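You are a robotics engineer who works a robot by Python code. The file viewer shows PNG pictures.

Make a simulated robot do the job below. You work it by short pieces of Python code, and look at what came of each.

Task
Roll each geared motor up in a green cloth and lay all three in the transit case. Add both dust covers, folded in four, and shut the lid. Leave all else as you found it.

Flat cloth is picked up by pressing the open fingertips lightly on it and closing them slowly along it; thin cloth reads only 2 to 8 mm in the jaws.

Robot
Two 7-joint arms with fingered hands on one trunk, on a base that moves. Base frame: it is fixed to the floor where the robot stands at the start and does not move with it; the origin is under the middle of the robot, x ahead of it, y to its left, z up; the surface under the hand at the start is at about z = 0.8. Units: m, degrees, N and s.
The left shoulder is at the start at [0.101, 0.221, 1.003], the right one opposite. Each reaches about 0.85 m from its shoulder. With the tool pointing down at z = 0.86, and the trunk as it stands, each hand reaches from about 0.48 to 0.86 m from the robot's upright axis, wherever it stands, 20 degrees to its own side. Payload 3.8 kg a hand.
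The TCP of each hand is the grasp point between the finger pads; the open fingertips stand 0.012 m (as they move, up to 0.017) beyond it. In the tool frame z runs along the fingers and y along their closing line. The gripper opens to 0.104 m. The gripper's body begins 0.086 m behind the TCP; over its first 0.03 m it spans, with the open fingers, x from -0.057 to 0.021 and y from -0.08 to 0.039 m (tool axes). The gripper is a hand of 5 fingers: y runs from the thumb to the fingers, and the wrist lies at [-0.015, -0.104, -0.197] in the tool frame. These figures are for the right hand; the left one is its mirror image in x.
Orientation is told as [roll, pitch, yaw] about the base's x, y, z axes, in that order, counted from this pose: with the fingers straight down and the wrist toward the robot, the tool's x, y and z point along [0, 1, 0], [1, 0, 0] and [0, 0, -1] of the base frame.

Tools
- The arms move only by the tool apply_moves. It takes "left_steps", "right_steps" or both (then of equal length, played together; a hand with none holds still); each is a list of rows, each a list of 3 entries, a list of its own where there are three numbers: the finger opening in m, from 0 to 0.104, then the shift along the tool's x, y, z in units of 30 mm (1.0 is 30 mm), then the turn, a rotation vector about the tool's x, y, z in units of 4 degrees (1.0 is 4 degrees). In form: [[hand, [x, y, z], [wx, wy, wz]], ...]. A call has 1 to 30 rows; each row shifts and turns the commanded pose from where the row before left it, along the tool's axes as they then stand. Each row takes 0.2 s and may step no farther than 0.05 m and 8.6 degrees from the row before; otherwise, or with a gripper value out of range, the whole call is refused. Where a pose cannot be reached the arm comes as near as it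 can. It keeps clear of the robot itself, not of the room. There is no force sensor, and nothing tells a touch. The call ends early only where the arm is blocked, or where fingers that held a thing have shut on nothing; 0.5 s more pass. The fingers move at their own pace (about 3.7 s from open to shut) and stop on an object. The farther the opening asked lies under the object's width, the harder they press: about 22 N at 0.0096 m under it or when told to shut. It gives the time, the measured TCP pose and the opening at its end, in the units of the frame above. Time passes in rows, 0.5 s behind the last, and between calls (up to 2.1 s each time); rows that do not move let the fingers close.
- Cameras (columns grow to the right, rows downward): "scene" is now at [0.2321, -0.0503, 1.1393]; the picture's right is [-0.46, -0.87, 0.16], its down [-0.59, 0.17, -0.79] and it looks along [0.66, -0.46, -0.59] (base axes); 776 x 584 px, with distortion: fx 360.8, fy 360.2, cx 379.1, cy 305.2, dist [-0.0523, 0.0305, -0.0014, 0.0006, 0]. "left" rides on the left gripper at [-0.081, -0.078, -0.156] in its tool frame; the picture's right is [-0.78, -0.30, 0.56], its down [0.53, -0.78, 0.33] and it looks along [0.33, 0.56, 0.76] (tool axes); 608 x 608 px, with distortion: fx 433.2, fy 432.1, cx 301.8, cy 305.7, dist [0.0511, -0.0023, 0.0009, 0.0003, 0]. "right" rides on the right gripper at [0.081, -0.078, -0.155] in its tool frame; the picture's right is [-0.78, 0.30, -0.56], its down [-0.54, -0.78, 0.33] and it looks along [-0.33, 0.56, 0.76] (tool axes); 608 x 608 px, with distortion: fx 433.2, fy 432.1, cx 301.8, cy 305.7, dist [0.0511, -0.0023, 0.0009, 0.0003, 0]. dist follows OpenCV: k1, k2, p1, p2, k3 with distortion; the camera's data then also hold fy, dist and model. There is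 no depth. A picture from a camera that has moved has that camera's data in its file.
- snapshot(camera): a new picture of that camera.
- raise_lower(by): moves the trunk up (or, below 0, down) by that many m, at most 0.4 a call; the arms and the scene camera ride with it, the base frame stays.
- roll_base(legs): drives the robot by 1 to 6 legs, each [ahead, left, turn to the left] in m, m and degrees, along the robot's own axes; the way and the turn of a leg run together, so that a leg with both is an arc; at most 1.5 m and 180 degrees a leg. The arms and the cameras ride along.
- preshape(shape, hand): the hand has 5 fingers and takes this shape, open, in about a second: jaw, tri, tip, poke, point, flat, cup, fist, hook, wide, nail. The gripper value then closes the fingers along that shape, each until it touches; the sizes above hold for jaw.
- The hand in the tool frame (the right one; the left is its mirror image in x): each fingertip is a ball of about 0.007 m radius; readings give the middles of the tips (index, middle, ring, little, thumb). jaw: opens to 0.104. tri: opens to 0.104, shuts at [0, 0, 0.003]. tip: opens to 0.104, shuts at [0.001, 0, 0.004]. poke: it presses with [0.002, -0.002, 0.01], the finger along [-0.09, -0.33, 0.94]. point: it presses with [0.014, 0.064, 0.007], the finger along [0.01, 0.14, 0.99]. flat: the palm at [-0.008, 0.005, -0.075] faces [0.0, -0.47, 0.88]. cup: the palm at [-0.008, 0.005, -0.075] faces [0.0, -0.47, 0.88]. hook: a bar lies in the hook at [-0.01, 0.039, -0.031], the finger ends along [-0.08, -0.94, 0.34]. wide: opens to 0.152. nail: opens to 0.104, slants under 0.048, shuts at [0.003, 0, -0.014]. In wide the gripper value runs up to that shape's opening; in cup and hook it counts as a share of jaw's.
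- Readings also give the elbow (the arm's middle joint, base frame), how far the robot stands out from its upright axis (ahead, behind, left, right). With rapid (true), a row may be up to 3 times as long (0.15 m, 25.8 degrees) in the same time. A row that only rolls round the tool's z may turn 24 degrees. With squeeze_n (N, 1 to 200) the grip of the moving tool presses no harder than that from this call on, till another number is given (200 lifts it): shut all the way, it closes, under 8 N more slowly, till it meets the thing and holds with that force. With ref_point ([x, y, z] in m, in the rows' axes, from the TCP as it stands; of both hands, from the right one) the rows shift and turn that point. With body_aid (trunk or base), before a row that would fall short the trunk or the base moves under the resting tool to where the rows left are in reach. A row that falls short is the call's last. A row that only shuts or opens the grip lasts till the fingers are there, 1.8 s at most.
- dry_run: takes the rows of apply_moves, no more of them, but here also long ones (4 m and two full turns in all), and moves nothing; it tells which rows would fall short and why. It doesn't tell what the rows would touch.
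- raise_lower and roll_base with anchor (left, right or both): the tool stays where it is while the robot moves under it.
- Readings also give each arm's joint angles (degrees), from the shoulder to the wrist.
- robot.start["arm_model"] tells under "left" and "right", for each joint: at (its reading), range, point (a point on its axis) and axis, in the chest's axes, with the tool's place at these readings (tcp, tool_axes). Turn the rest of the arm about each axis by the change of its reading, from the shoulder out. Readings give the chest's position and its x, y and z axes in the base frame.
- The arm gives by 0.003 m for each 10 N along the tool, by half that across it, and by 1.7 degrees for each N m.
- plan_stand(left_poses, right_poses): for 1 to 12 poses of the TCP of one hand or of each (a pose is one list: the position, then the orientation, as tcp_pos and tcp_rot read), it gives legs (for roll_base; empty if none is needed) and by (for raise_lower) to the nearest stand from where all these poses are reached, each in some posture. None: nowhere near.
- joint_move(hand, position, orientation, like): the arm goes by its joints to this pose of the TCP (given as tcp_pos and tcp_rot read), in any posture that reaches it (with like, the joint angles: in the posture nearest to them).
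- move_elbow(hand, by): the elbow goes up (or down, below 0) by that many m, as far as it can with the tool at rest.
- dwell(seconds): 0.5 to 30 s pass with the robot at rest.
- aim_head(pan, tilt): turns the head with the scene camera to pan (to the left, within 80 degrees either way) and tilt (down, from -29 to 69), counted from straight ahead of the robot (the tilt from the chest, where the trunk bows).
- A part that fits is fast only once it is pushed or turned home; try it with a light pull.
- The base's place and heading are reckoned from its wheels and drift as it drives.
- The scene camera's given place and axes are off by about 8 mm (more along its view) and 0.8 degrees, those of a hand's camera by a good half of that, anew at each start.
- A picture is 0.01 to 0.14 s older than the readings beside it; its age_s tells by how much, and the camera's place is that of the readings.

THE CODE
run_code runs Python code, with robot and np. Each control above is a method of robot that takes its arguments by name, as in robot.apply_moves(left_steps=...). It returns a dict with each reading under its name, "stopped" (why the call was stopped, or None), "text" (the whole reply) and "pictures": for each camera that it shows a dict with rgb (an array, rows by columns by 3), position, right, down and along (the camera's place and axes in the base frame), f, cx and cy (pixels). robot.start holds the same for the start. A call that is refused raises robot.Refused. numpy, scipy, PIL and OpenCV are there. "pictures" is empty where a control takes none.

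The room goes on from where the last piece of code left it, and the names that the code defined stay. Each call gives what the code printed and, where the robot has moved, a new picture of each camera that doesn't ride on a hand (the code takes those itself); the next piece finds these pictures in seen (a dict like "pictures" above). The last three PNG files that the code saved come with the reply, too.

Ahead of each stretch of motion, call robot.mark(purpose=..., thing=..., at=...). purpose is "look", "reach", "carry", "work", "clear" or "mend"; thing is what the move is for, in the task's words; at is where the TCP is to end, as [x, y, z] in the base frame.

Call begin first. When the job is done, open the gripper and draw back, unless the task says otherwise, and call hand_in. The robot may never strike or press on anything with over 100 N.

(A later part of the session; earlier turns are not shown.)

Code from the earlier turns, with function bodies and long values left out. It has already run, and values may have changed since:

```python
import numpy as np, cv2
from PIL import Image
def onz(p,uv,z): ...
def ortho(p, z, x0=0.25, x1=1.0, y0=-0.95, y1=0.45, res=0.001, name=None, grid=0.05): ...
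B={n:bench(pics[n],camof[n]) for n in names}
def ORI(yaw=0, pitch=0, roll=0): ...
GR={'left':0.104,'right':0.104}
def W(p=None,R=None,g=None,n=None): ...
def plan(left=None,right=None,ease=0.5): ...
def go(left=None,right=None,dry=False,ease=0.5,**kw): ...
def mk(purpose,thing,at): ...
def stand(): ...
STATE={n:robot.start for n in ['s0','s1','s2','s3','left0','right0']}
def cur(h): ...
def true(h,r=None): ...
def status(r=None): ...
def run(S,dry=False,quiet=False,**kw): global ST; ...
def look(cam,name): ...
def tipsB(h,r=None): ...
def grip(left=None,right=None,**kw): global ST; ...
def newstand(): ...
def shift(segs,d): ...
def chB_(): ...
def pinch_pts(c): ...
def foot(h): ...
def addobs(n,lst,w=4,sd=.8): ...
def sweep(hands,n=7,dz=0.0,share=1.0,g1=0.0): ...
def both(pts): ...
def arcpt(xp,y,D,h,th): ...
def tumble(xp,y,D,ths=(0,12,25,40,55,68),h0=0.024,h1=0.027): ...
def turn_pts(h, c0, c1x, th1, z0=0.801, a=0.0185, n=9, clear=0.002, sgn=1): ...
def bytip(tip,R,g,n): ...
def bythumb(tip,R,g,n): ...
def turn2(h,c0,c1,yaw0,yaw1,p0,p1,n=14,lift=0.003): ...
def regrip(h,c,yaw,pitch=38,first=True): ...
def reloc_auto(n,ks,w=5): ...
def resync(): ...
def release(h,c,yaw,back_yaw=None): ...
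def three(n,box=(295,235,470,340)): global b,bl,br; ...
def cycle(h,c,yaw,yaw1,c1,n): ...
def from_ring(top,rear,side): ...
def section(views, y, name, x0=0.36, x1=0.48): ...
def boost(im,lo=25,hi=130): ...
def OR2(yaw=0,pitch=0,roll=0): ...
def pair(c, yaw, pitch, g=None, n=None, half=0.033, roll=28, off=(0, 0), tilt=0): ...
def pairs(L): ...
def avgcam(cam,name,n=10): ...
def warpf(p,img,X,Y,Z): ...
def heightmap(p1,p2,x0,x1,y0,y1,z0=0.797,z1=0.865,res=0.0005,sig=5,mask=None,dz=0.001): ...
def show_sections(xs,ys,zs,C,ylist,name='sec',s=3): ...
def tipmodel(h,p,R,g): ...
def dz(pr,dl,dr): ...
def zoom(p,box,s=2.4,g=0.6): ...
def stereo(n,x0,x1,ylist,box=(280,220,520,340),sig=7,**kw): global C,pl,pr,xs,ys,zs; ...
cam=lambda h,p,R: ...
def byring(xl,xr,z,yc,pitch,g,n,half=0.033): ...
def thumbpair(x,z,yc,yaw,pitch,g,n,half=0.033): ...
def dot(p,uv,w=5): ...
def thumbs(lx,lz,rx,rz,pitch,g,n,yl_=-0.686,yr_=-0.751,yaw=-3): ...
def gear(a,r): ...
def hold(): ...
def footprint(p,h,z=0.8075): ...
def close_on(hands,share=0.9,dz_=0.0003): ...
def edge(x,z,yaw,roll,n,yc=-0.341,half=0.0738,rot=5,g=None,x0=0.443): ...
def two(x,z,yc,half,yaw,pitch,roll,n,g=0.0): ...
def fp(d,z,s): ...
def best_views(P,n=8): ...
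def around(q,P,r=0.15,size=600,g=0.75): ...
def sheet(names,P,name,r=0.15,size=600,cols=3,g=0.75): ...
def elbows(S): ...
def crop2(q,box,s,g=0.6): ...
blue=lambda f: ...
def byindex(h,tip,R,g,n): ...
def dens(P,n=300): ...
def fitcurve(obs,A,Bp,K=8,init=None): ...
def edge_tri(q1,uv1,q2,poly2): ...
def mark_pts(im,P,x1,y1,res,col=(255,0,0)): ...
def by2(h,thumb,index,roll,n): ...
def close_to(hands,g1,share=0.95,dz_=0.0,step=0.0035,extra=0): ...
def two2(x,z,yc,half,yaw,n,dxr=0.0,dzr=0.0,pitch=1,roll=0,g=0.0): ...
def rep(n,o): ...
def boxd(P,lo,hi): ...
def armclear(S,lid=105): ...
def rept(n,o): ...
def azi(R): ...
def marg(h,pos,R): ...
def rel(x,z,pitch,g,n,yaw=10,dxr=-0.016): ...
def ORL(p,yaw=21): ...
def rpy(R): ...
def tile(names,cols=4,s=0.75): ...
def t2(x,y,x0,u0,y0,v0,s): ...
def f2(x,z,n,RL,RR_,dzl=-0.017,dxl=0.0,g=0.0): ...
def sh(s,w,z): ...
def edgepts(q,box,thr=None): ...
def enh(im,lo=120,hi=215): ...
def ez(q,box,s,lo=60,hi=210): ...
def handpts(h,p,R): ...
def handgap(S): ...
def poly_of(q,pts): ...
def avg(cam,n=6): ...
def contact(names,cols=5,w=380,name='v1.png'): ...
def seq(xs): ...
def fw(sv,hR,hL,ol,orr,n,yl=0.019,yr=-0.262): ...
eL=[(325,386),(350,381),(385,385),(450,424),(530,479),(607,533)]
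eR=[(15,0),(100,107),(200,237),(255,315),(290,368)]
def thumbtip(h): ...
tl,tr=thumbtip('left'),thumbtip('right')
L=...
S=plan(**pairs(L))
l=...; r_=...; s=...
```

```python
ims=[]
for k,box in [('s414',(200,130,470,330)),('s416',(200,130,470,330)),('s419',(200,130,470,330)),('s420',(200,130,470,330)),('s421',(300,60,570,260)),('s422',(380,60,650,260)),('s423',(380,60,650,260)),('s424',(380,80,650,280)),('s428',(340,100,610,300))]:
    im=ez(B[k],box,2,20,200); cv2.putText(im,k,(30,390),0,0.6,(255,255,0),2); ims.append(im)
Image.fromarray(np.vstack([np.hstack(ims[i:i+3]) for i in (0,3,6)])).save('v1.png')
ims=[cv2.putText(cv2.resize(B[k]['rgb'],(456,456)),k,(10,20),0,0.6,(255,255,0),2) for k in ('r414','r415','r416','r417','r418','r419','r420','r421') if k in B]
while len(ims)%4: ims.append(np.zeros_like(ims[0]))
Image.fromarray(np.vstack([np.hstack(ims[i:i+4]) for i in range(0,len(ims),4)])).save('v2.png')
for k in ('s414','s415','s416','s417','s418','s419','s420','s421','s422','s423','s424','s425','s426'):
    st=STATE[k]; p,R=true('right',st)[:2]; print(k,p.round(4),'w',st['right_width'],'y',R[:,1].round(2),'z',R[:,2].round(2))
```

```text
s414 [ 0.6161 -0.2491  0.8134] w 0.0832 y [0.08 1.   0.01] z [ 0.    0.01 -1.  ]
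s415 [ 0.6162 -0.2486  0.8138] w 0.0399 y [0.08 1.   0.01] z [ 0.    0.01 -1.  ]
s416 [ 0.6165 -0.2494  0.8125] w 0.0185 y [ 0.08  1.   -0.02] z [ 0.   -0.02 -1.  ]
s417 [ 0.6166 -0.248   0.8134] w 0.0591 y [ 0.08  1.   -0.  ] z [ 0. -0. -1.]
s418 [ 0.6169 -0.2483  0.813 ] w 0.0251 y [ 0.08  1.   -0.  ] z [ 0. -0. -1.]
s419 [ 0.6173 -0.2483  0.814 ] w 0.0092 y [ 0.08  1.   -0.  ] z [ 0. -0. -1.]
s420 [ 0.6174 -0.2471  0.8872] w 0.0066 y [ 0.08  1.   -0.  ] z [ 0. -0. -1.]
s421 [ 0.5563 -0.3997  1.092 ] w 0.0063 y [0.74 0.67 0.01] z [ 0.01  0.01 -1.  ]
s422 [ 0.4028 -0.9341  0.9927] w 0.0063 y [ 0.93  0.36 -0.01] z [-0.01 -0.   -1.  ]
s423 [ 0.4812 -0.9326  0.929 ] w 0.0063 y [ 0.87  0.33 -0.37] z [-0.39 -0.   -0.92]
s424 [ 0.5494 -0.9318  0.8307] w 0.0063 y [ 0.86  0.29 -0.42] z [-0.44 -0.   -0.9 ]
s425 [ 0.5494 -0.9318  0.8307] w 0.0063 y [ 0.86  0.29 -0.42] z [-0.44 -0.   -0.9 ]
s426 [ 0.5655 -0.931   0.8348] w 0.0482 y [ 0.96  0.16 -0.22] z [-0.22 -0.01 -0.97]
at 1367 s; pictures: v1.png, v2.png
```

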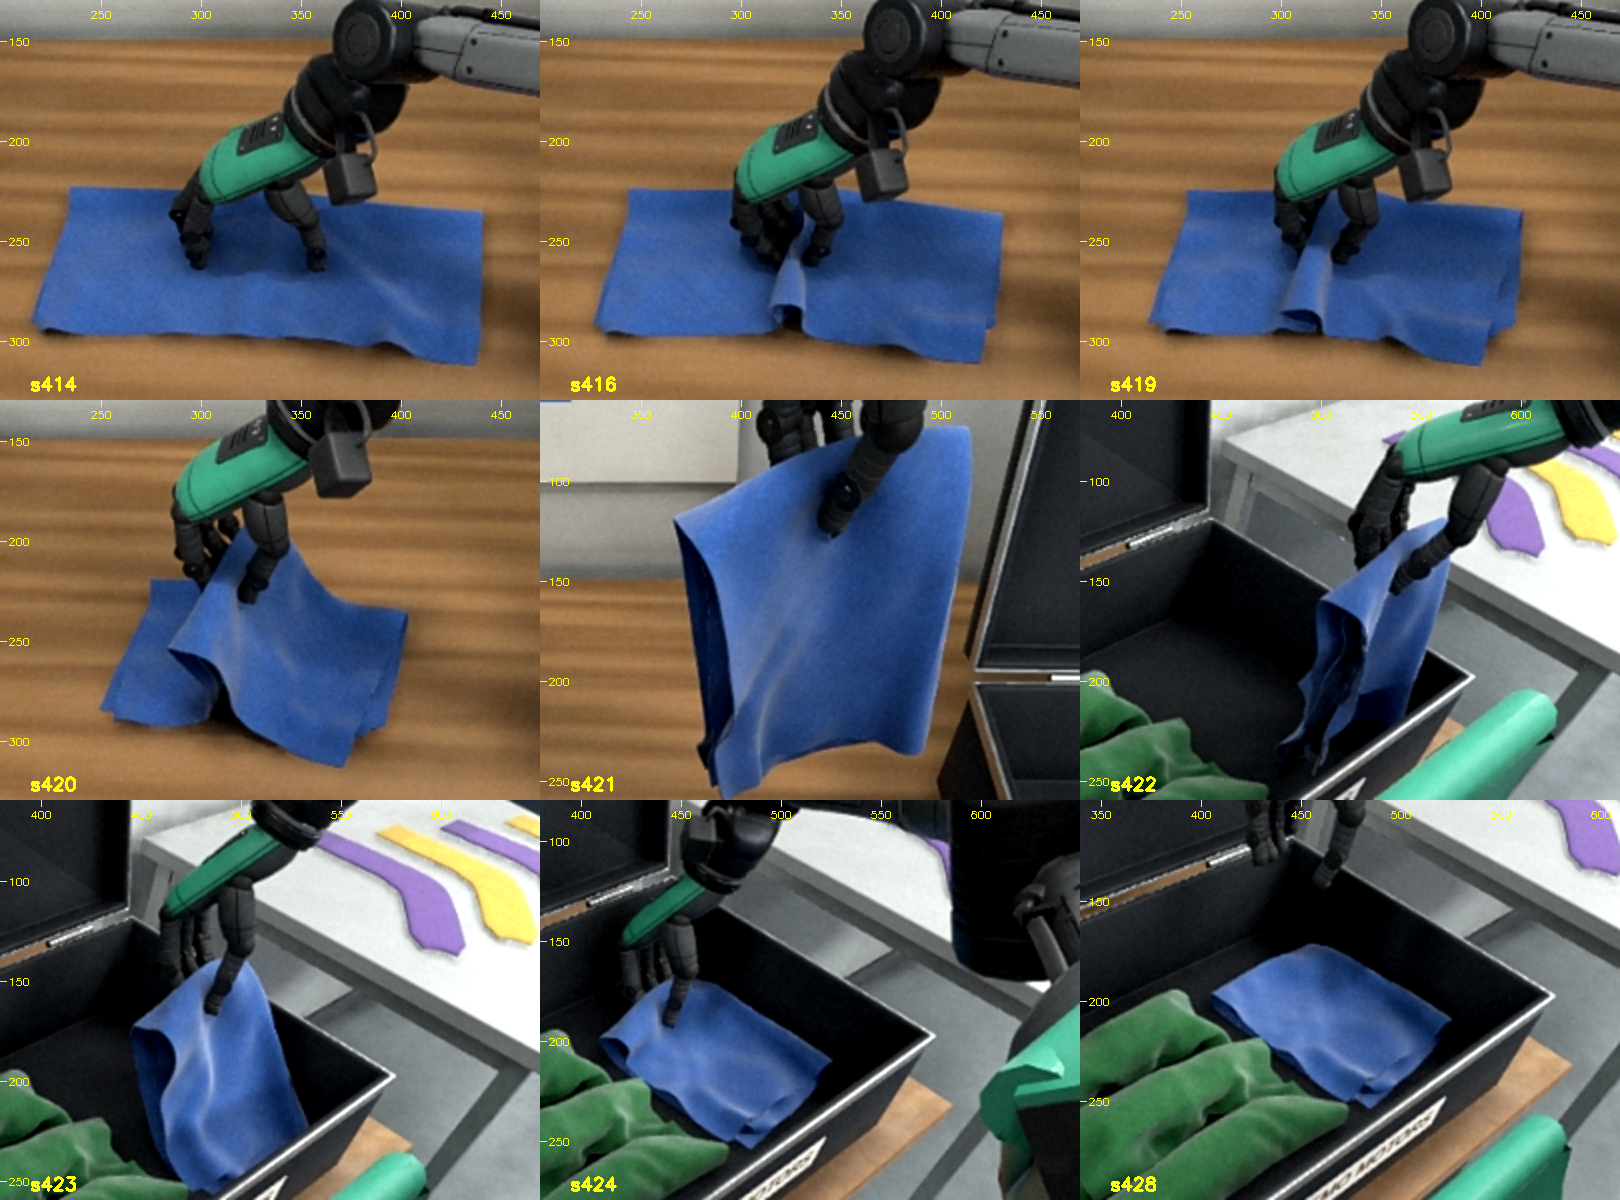

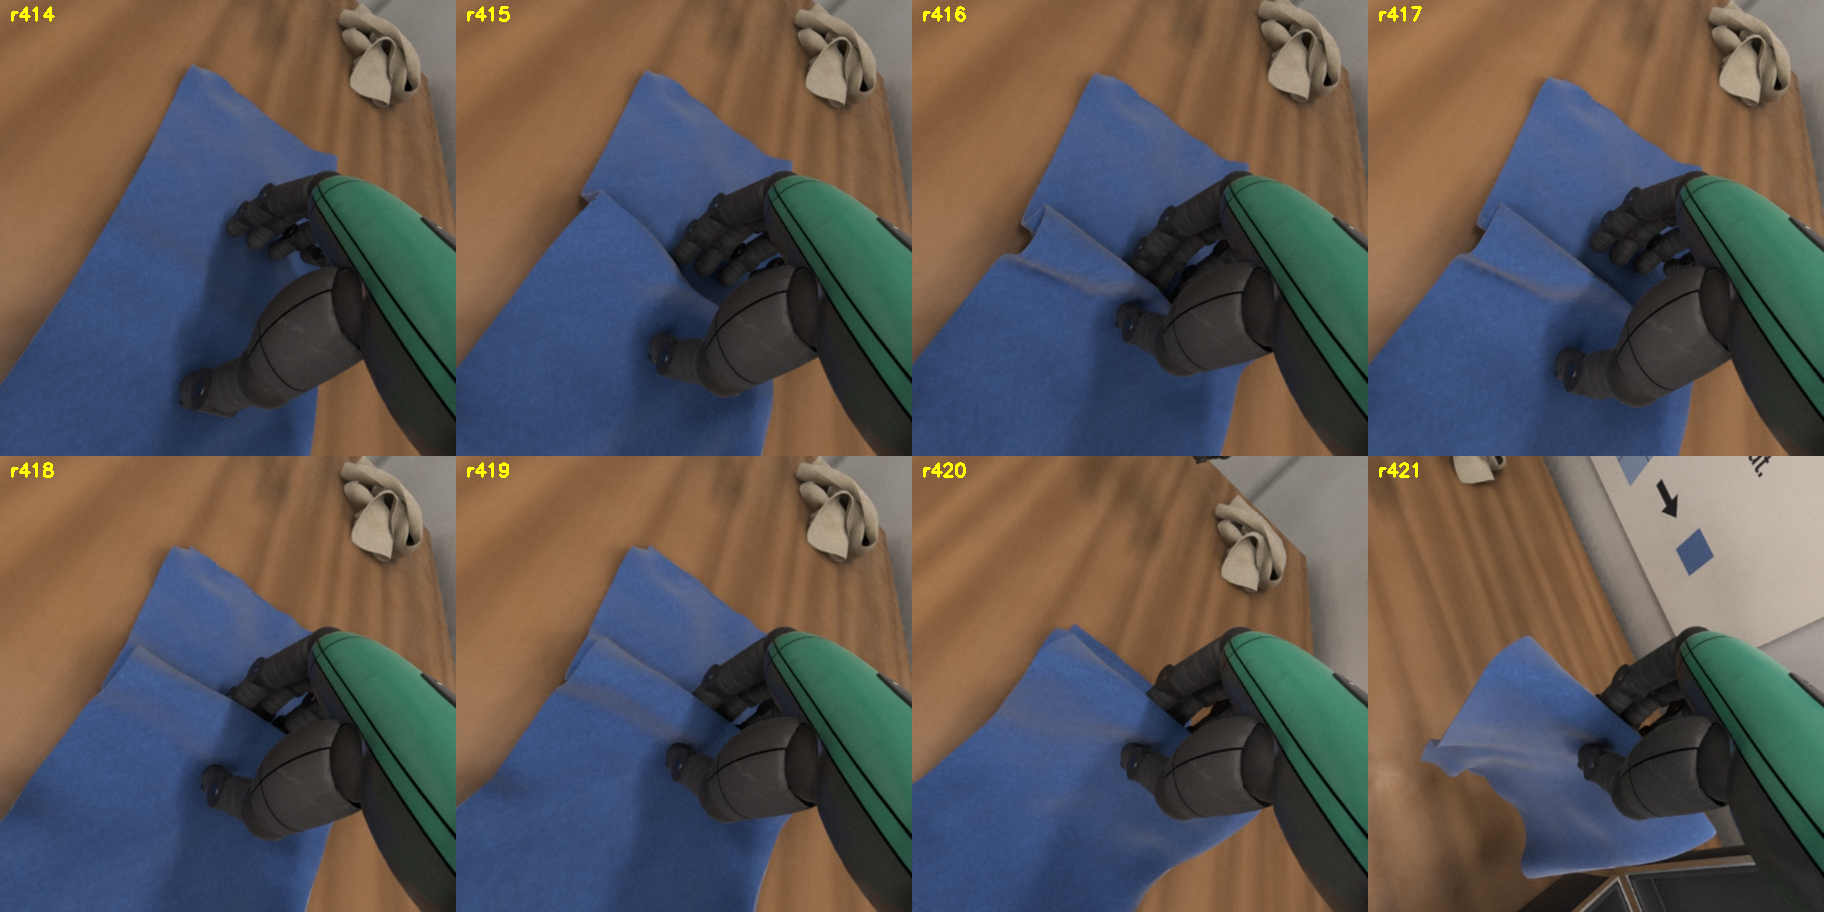

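```python
s=B['s476']; l=B['l476']; r_=B['r476']
NL,NR=onz(s,(307.5,339),0.803),onz(s,(503.5,386),0.803); FL=onz(l,(363,421),0.803); FRr=onz(r_,(311,440),0.806)
print(NL.round(4),NR.round(4),FL.round(4),FRr.round(4),onz(s,(508,310),0.803).round(4),onz(s,(338,281),0.803).round(4),onz(s,(420,281),0.803).round(4))
Cc=(NL+NR+FL+FRr)/4; print(Cc)
ch=chB_()
print(stand())
for dy in (0.05,-0.05,-0.15,-0.25,-0.35,-0.45):
    print(dy,[((x,z,pt),marg('right',(x,-0.205+dy,z),ORI(88,pt,0))) for x,z,pt in [(0.48,1.08,0),(0.48,0.97,0),(0.48,0.9,-20),(0.48,0.84,-25)]])
```

```text
[0.5256 0.0384 0.803 ] [ 0.5126 -0.2797  0.803 ] [0.7097 0.0307 0.803 ] [ 0.7027 -0.2809  0.806 ] [ 0.6669 -0.2816  0.803 ] [0.6688 0.0343 0.803 ] [ 0.7038 -0.1183  0.803 ]
[ 0.61265264 -0.12285327  0.80375   ]
(array([ 0.07608932, -0.20554512]), np.float64(0.1400165424406392))
0.05 [((0.48, 1.08, 0), 38.0), ((0.48, 0.97, 0), 33.0), ((0.48, 0.9, -20), 41.0), ((0.48, 0.84, -25), 40.0)]
-0.05 [((0.48, 1.08, 0), 31.0), ((0.48, 0.97, 0), 26.0), ((0.48, 0.9, -20), 32.0), ((0.48, 0.84, -25), 36.0)]
-0.15 [((0.48, 1.08, 0), 30.0), ((0.48, 0.97, 0), 25.0), ((0.48, 0.9, -20), 26.0), ((0.48, 0.84, -25), 29.0)]
-0.25 [((0.48, 1.08, 0), 27.0), ((0.48, 0.97, 0), 31.0), ((0.48, 0.9, -20), 27.0), ((0.48, 0.84, -25), 29.0)]
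-0.35 [((0.48, 1.08, 0), 18.0), ((0.48, 0.97, 0), 31.0), ((0.48, 0.9, -20), 34.0), ((0.48, 0.84, -25), 34.0)]
-0.45 [((0.48, 1.08, 0), 8.0), ((0.48, 0.97, 0), 22.0), ((0.48, 0.9, -20), 32.0), ((0.48, 0.84, -25), 39.0)]
at 1367 s; pictures: none, as the robot has not moved
```

```python
pl,Rl=cur('left'); pr,Rr=cur('right'); Rg=ORI(88,0,0); cx,cy=0.613,-0.1225
L=[(W(pl+[-0.002,0.006,0.028],ORI(62,0,-4),0.05,2),W(pr+[-0.004,0.004,0.028],ORI(18,0,0),0.05,2)),
   (W((0.60,0.11,0.93),ORI(25,5,-10),0.06,6),W((0.645,-0.175,0.868),ORI(62,0,0),0.074,6)),
   (W((0.53,0.13,0.985),ORI(-3,10,-15),0.06,4),W((cx+0.002,cy-0.003,0.842),ORI(86,0,0),0.085,4)),
   (W((0.51,0.13,1.0),ORI(-10,10,-17),0.06,3),W((cx,cy,0.8165),Rg,0.085,3))]
S=plan(**pairs(L)); elbows(S); handgap(S); armclear(S)
if run(S,dry=True):
    mk('reach','dust cover (beige): middle of the folded strip',(cx,cy,0.811)); run(S)
    s=look('scene','s477'); r_=look('right','r477')
    Image.fromarray(ez(s,(260,200,560,430),4,30,200)).save('v1.png'); Image.fromarray(ortho(s,0.803,0.46,0.76,-0.33,0.09,0.0004)).save('v2.png')
    print(tipsB('right').round(4))
```

```text
left elbow zmin 1.04 end [0.07 0.3  1.2 ] margin 16.0 j 3 qend [ 69. 109. -64. 127. 104. -35.  13.]
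right elbow zmin 1.07 end [ 0.4  -0.47  1.07] margin 37.0 j 1 qend [ 80.  14. -87.  65. 101. -54. -46.]
hand gap (np.float64(0.184), (np.int64(4), np.int64(0)))
left axis to case (np.float64(0.536), 0, 23) lid (np.float64(0.526), 0, 23) table (np.float64(0.226), 0, 23)
right axis to case (np.float64(0.181), 14, 11) lid (np.float64(0.228), 2, 19) table (np.float64(0.214), 14, 23)
15 rows: every row is in reach
left B [0.5106 0.1289 1.0007] lag [ 0.5 -1.1  0.7] ang 0.2 w 0.0597 q [ 70 108 -64 127 103 -36  13] elb [0.07 0.3  1.19]
right B [ 0.6137 -0.1227  0.8163] lag [ 0.7 -0.4 -0.1] ang 0.2 w 0.0851 q [ 81  14 -88  64 103 -53 -48] elb [ 0.4  -0.47  1.07]
t 1371.0 stopped None
[[ 0.609  -0.0723  0.8127]
 [ 0.6268 -0.074   0.8126]
 [ 0.6423 -0.0746  0.8153]
 [ 0.6588 -0.0749  0.8309]
 [ 0.6119 -0.1731  0.8131]]
at 1371 s; pictures: scene, r477.png, v1.png, v2.png
```

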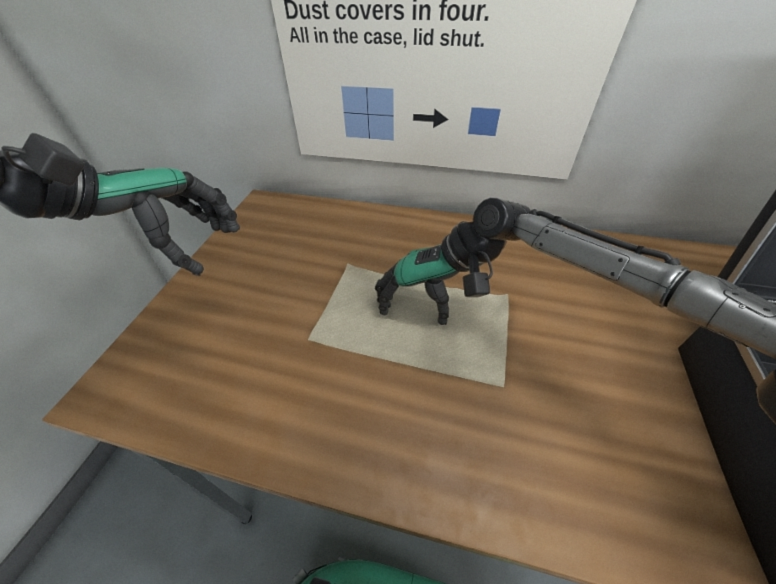

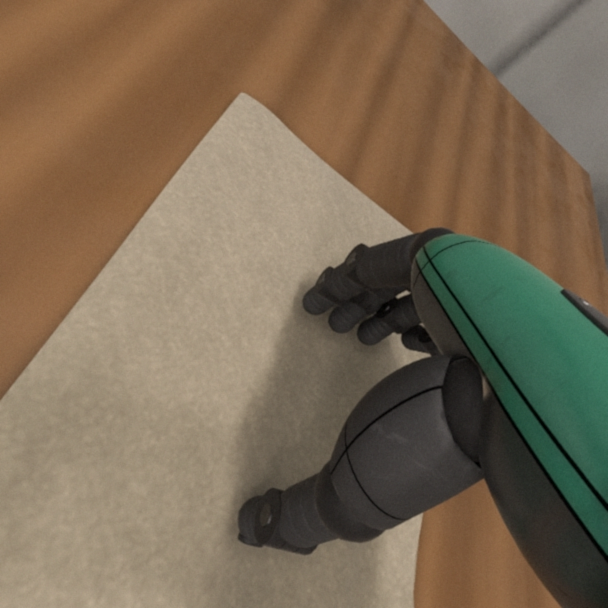

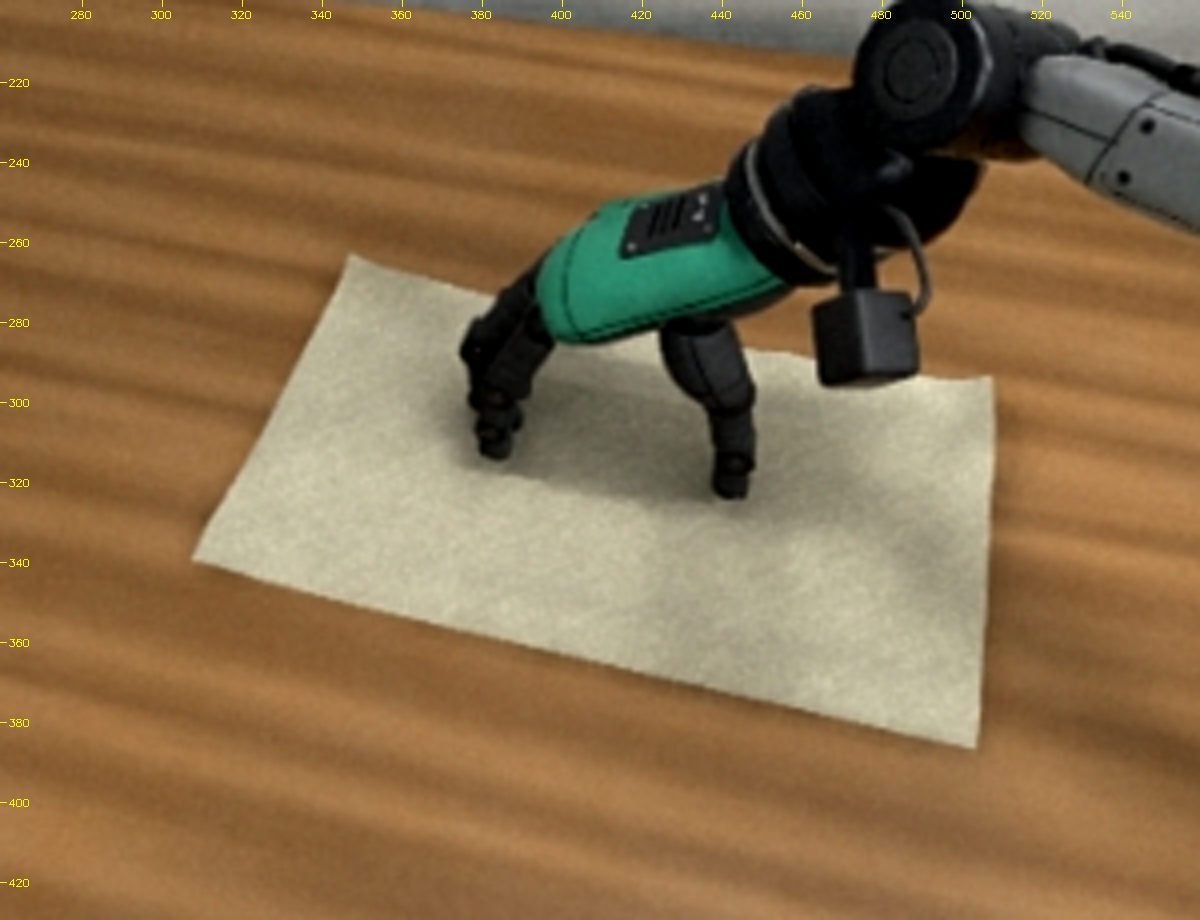

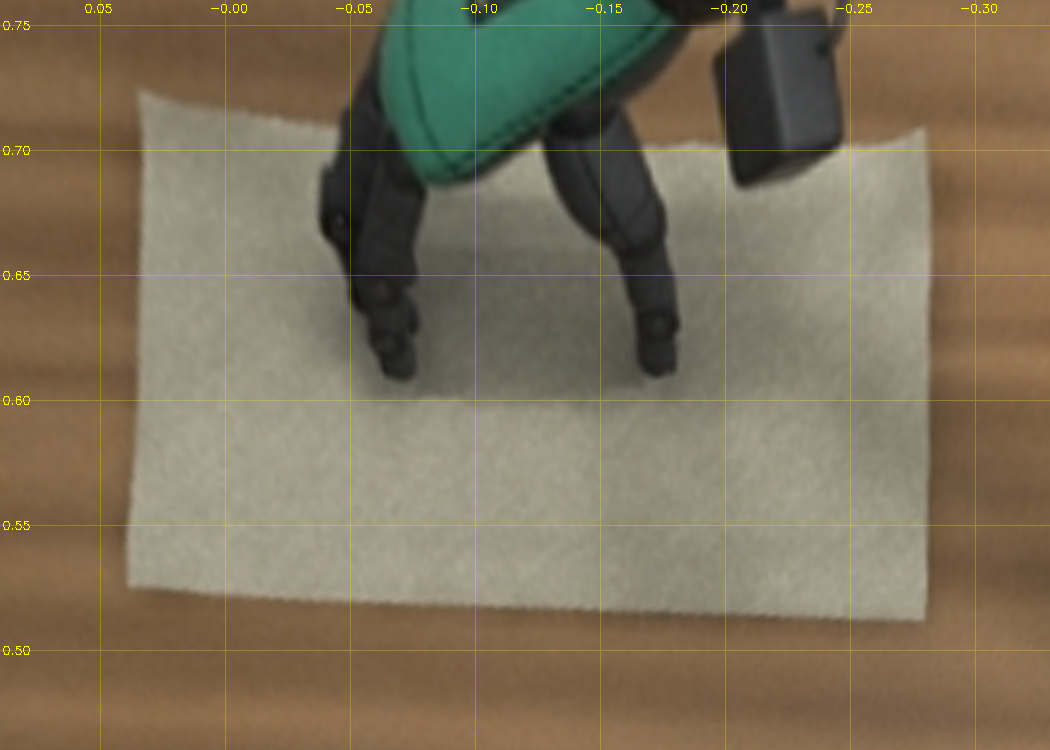

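```python
Rg=ORI(89,0,0)
mk('work','dust cover (beige): gather the middle for the second fold',(cx,cy,0.811))
go(right=[W((cx,cy,0.811),Rg,0.085,2)])
close_to(['right'],0.027,share=0.0)
s=look('scene','s478'); r_=look('right','r478')
Image.fromarray(ez(s,(260,200,560,430),4,30,200)).save('v1.png'); Image.fromarray(ortho(s,0.803,0.46,0.76,-0.33,0.09,0.0004)).save('v2.png')
```

```text
left B [0.51   0.1285 1.0013] lag [-0.  -1.5  1.3] ang 0.2 w 0.0597 q [ 70 108 -64 127 103 -36  14] elb [0.07 0.3  1.2 ]
right B [ 0.6142 -0.1225  0.8132] lag [ 1.1 -0.3  2.3] ang 0.3 w 0.0848 q [ 80  13 -88  62 104 -54 -50] elb [ 0.4  -0.46  1.07]
t 1371.7 stopped None
left B [0.5101 0.1286 1.0012] lag [ 0.  -1.4  1.2] ang 0.2 w 0.0597 q [ 70 108 -64 127 103 -36  14] elb [0.07 0.3  1.2 ]
right B [ 0.6141 -0.1221  0.8128] lag [ 1.1 -0.   2.1] ang 0.3 w 0.0238 q [ 80  13 -88  62 104 -54 -50] elb [ 0.4  -0.46  1.07]
t 1378.5 stopped None
right [[0.0054, 0.017, 0.0031], [-0.0107, 0.0214, 0.0027], [0.0006, -0.0104, 0.0011]]
at 1379 s; pictures: scene, r478.png, v1.png, v2.png
```

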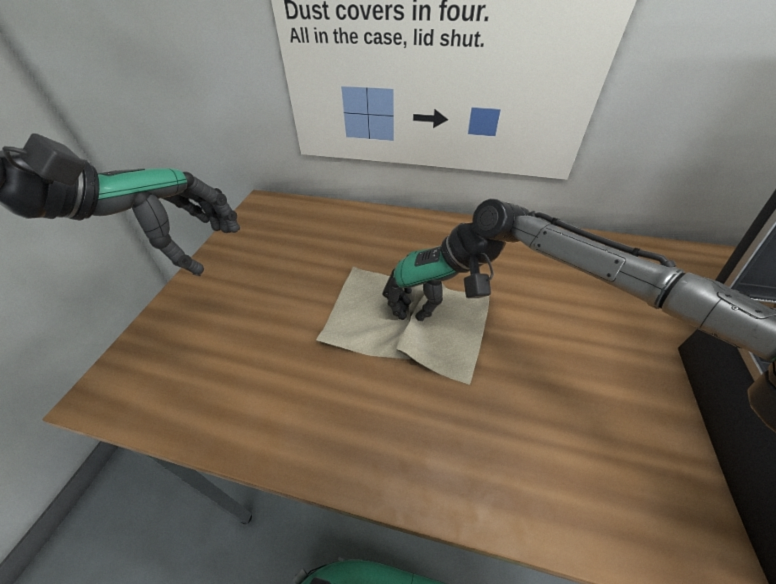

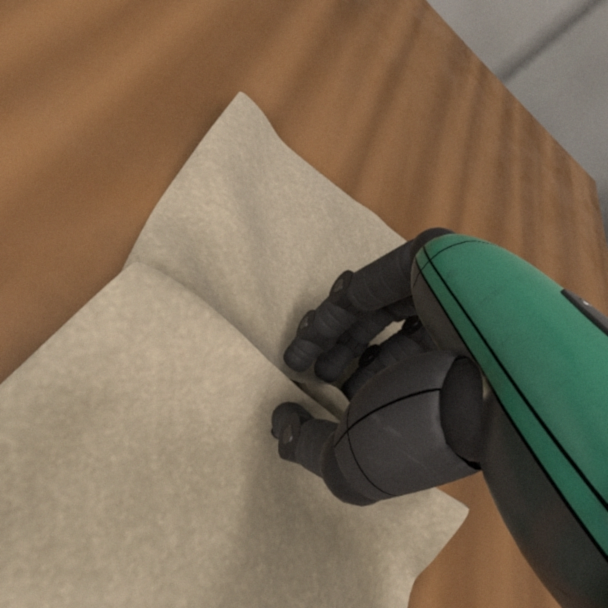

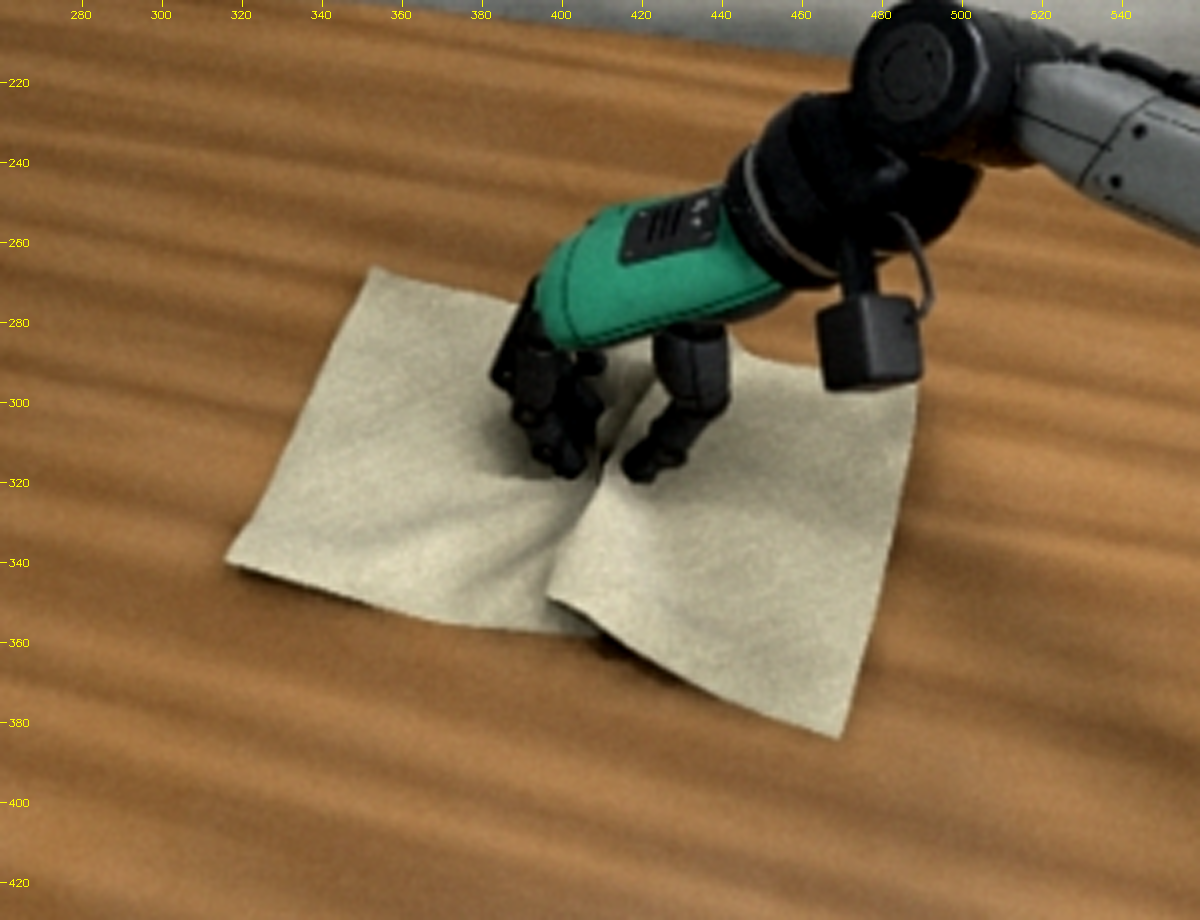

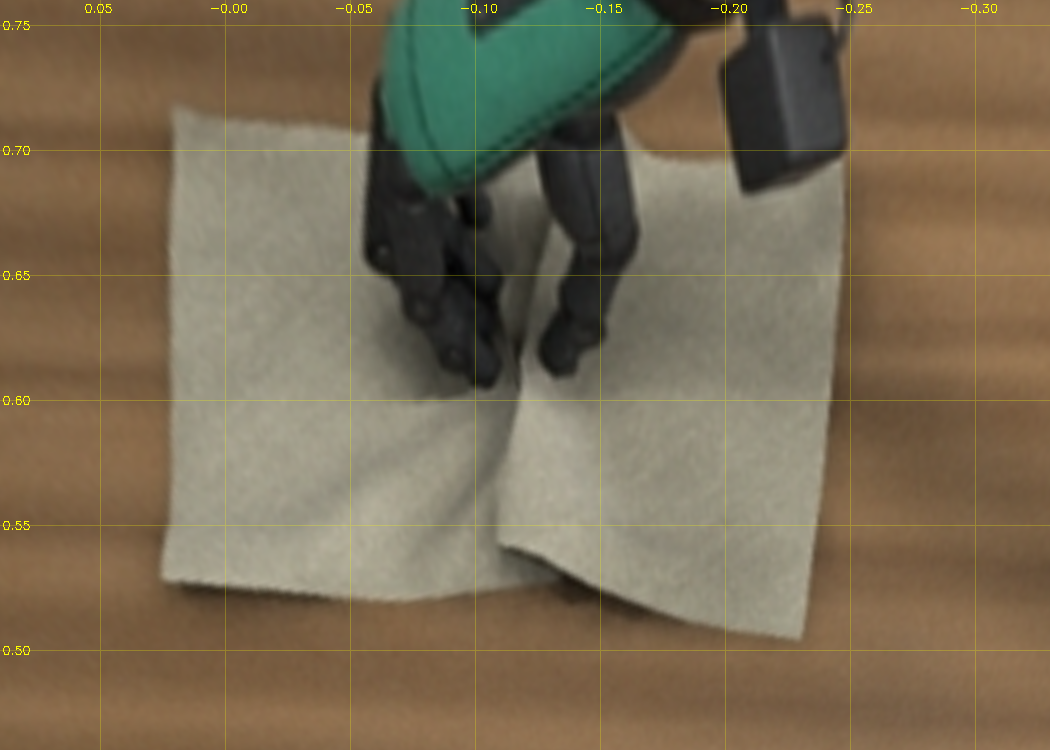

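```python
mk('mend','dust cover (beige): pull the pleat flat',(cx,-0.1325,0.811))
S=plan(right=[W((cx,-0.1235,0.823),Rg,0.029,2),W((cx,-0.134,0.822),Rg,0.042,3),W((cx,-0.134,0.8112),Rg,0.042,2)])
S['right']+=[(np.array([cx,-0.134,0.8112]),Rg,g) for g in np.linspace(0.047,0.102,12)]
run(S)
s=look('scene','s479'); r_=look('right','r479')
Image.fromarray(ez(s,(260,200,560,430),4,30,200)).save('v1.png'); Image.fromarray(ortho(s,0.803,0.46,0.76,-0.33,0.09,0.0004)).save('v2.png')
print(tipsB('right').round(4))
```

```text
left B [0.5104 0.1287 1.001 ] lag [ 0.3 -1.3  1. ] ang 0.2 w 0.0597 q [ 70 108 -64 127 103 -36  14] elb [0.07 0.3  1.2 ]
right B [ 0.6139 -0.1336  0.8124] lag [1.  0.1 1.5] ang 0.2 w 0.096 q [ 80  15 -87  64 103 -54 -51] elb [ 0.4  -0.47  1.06]
t 1385.2 stopped None
[[ 0.6084 -0.0757  0.8098]
 [ 0.6261 -0.0747  0.8085]
 [ 0.6432 -0.0752  0.8123]
 [ 0.6575 -0.0777  0.8317]
 [ 0.6129 -0.1929  0.8105]]
at 1387 s; pictures: scene, r479.png, v1.png, v2.png
```

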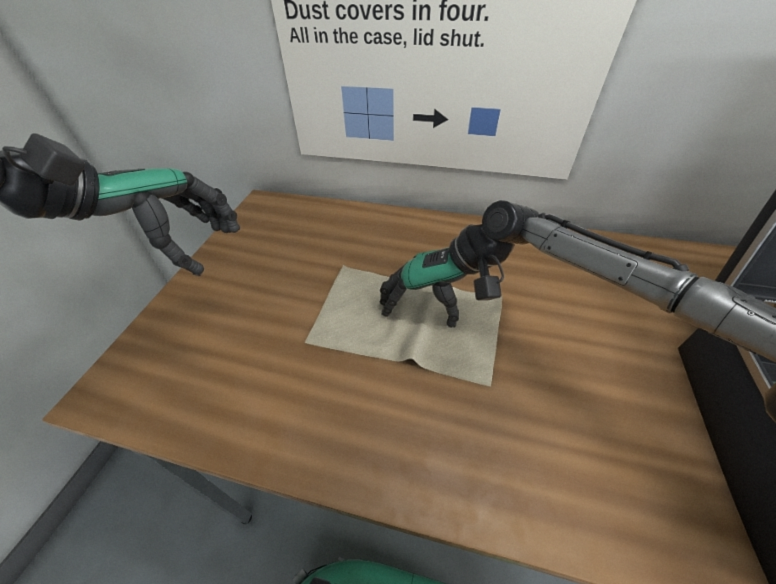

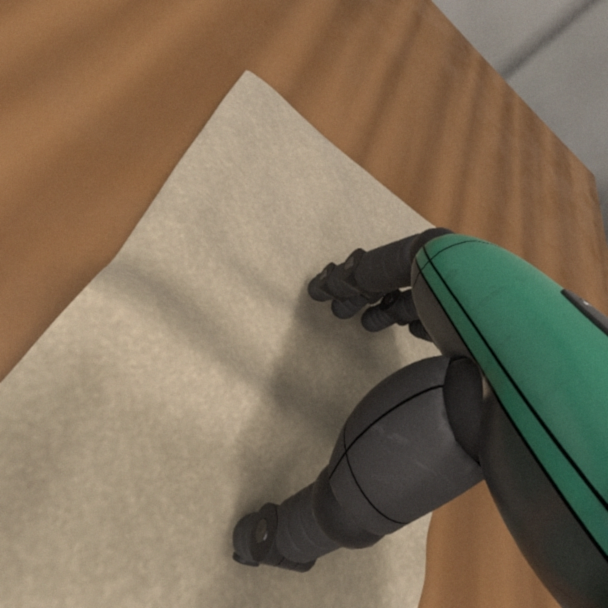

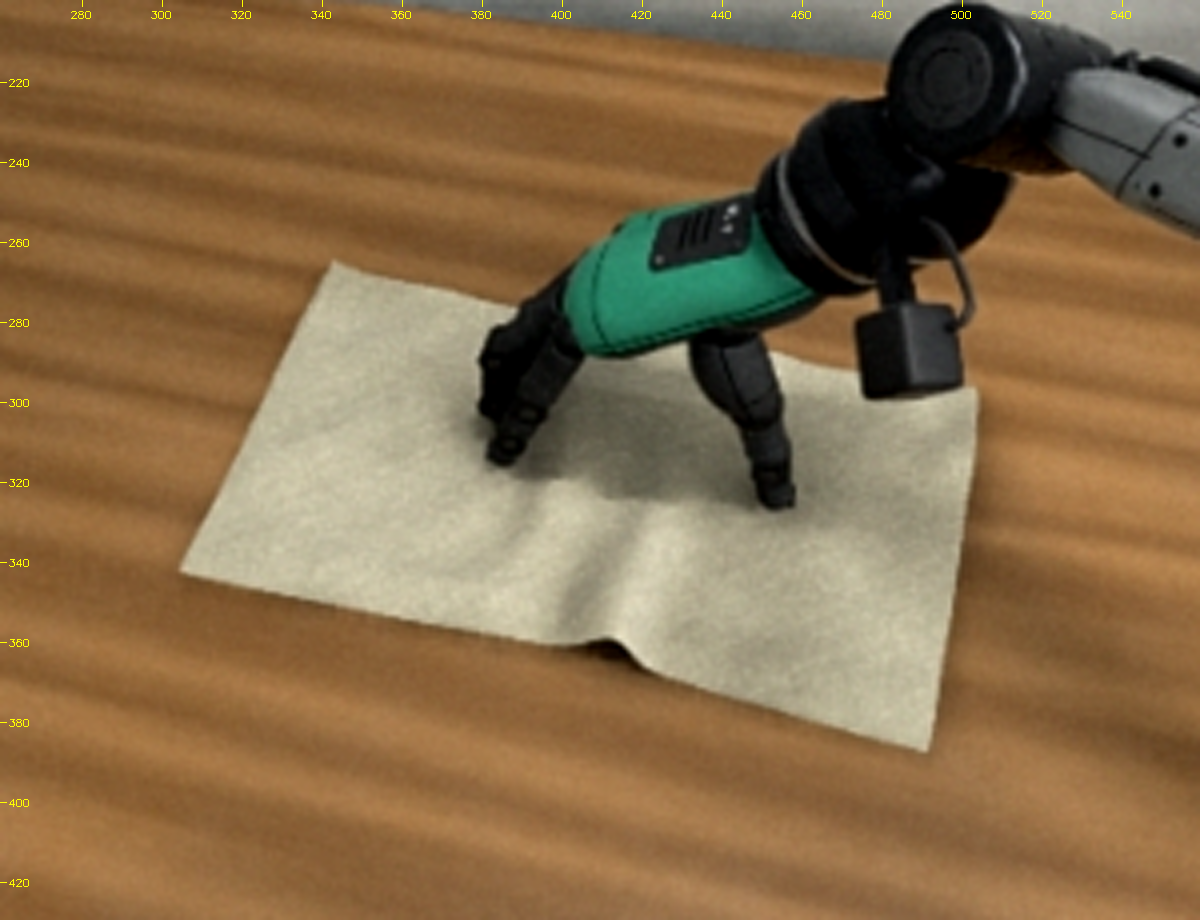

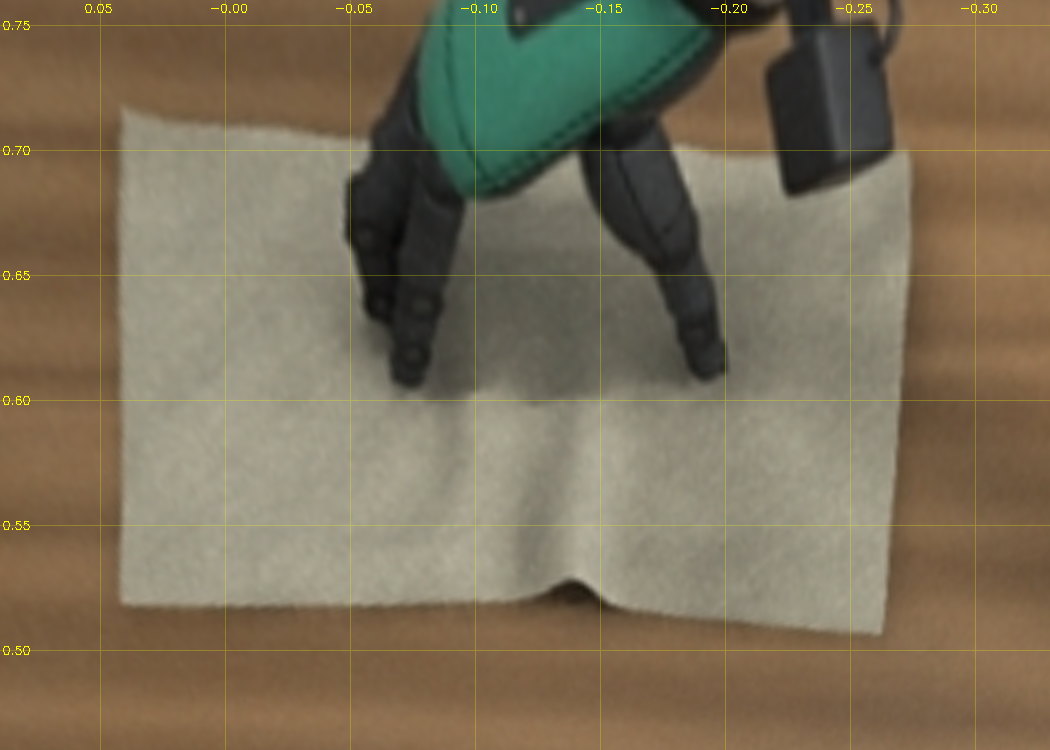

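```python
s8,r8=B['s478'],B['r478']
Image.fromarray(np.hstack([ez(r8,(100,230,400,480),3,60,200),cv2.resize(ez(s8,(370,280,460,370),8,40,200),(750,750))])).save('v1.png')
crest=[(133,262),(160,272),(200,298),(250,342),(295,380),(335,415)]
for uv in [(397,349),(402,336),(408,323),(412,313),(418,302)]: print(uv,edge_tri(s8,uv,r8,crest))
print(np.array(STATE['s478']['right_fingertips']).round(4)); print(np.array(STATE['s416']['right_fingertips']).round(4)); print(np.array(STATE['s419']['right_fingertips']).round(4))
```

```text
(397, 349) (array([ 0.5284, -0.1138,  0.8225]), np.float64(0.2))
(402, 336) (array([ 0.5481, -0.1172,  0.8317]), np.float64(0.2))
(408, 323) (array([ 0.5813, -0.12  ,  0.8252]), np.float64(0.0))
(412, 313) (array([ 0.6105, -0.121 ,  0.8177]), np.float64(0.1))
(418, 302) (array([ 0.6261, -0.1285,  0.8276]), np.float64(8.0))
[[ 0.0054  0.017   0.0031]
 [-0.0107  0.0214  0.0027]
 [-0.027   0.0177  0.001 ]
 [-0.0422  0.0192 -0.0114]
 [ 0.0006 -0.0104  0.0011]]
[[ 0.0055  0.0136  0.0024]
 [-0.0107  0.0157  0.0029]
 [-0.0281  0.0145  0.0001]
 [-0.0418  0.0161 -0.0123]
 [ 0.0008 -0.0065 -0.0002]]
[[ 0.0043  0.013   0.0039]
 [-0.0114  0.0109  0.0029]
 [-0.0283  0.0078  0.    ]
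 [-0.0422  0.0101 -0.0117]
 [ 0.0013 -0.0027 -0.0006]]
at 1387 s; pictures: v1.png
```

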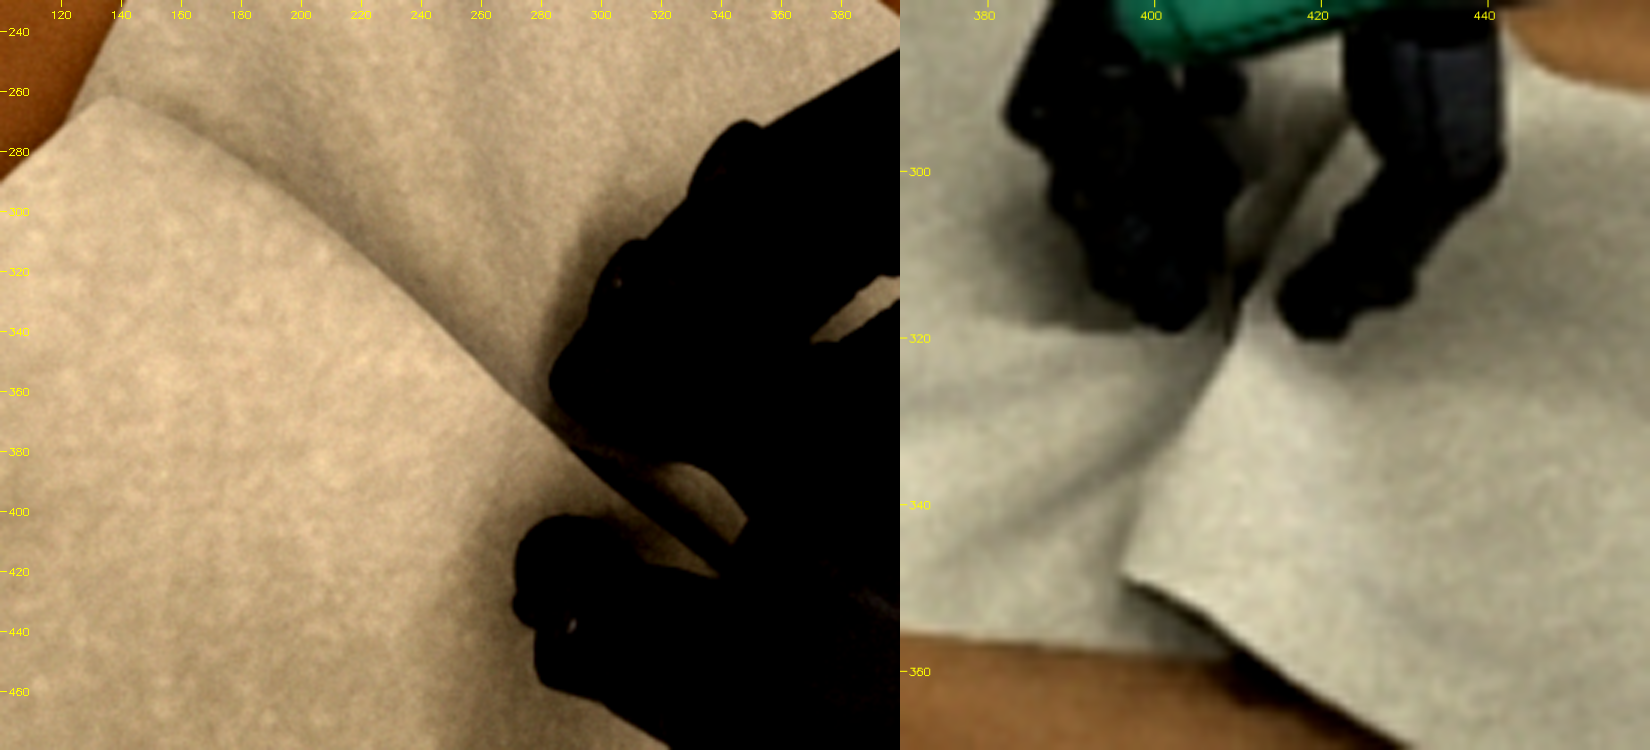

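```python
mk('work','dust cover (beige): pinch the middle for the second fold',(cx,-0.10,0.811))
S=plan(right=[W((cx,-0.133,0.824),Rg,0.097,2),W((cx,-0.1125,0.823),Rg,0.046,9),W((cx,-0.1125,0.8112),Rg,0.045,3)])
run(S); print(tipsB('right').round(4))
close_to(['right'],0.017,share=0.6)
s=look('scene','s480'); r_=look('right','r480')
Image.fromarray(np.hstack([ez(r_,(100,230,400,480),3,40,200),cv2.resize(ez(s,(360,280,450,370),8,40,200),(750,750))])).save('v1.png'); Image.fromarray(ortho(s,0.803,0.46,0.76,-0.33,0.09,0.0004)).save('v2.png')
print(tipsB('right').round(4))
```

```text
left B [0.5102 0.1285 1.0012] lag [ 0.2 -1.4  1.2] ang 0.2 w 0.0597 q [ 70 108 -64 127 103 -36  14] elb [0.07 0.3  1.2 ]
right B [ 0.6146 -0.1126  0.8133] lag [ 1.8 -0.3  2.4] ang 0.2 w 0.0462 q [ 80  11 -88  61 104 -54 -50] elb [ 0.4  -0.45  1.07]
t 1390.4 stopped None
[[ 0.6094 -0.0818  0.8098]
 [ 0.6263 -0.0826  0.8097]
 [ 0.6436 -0.0814  0.8135]
 [ 0.6572 -0.0807  0.8249]
 [ 0.6135 -0.1438  0.8102]]
left B [0.5103 0.1287 1.001 ] lag [ 0.2 -1.3  1. ] ang 0.2 w 0.0597 q [ 70 108 -64 127 103 -36  14] elb [0.07 0.3  1.2 ]
right B [ 0.614  -0.1042  0.8124] lag [ 1.  -0.4  1.5] ang 0.2 w 0.0172 q [ 80  10 -88  59 104 -54 -50] elb [ 0.4  -0.45  1.07]
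t 1392.7 stopped None
right [[0.0054, 0.013, 0.0033], [-0.011, 0.014, 0.0033], [0.001, -0.006, 0.0004]]
[[ 0.6089 -0.0911  0.8091]
 [ 0.6253 -0.0904  0.8091]
 [ 0.643  -0.0929  0.8125]
 [ 0.6565 -0.0912  0.8241]
 [ 0.6129 -0.1102  0.8119]]
at 1393 s; pictures: scene, r480.png, v1.png, v2.png
```

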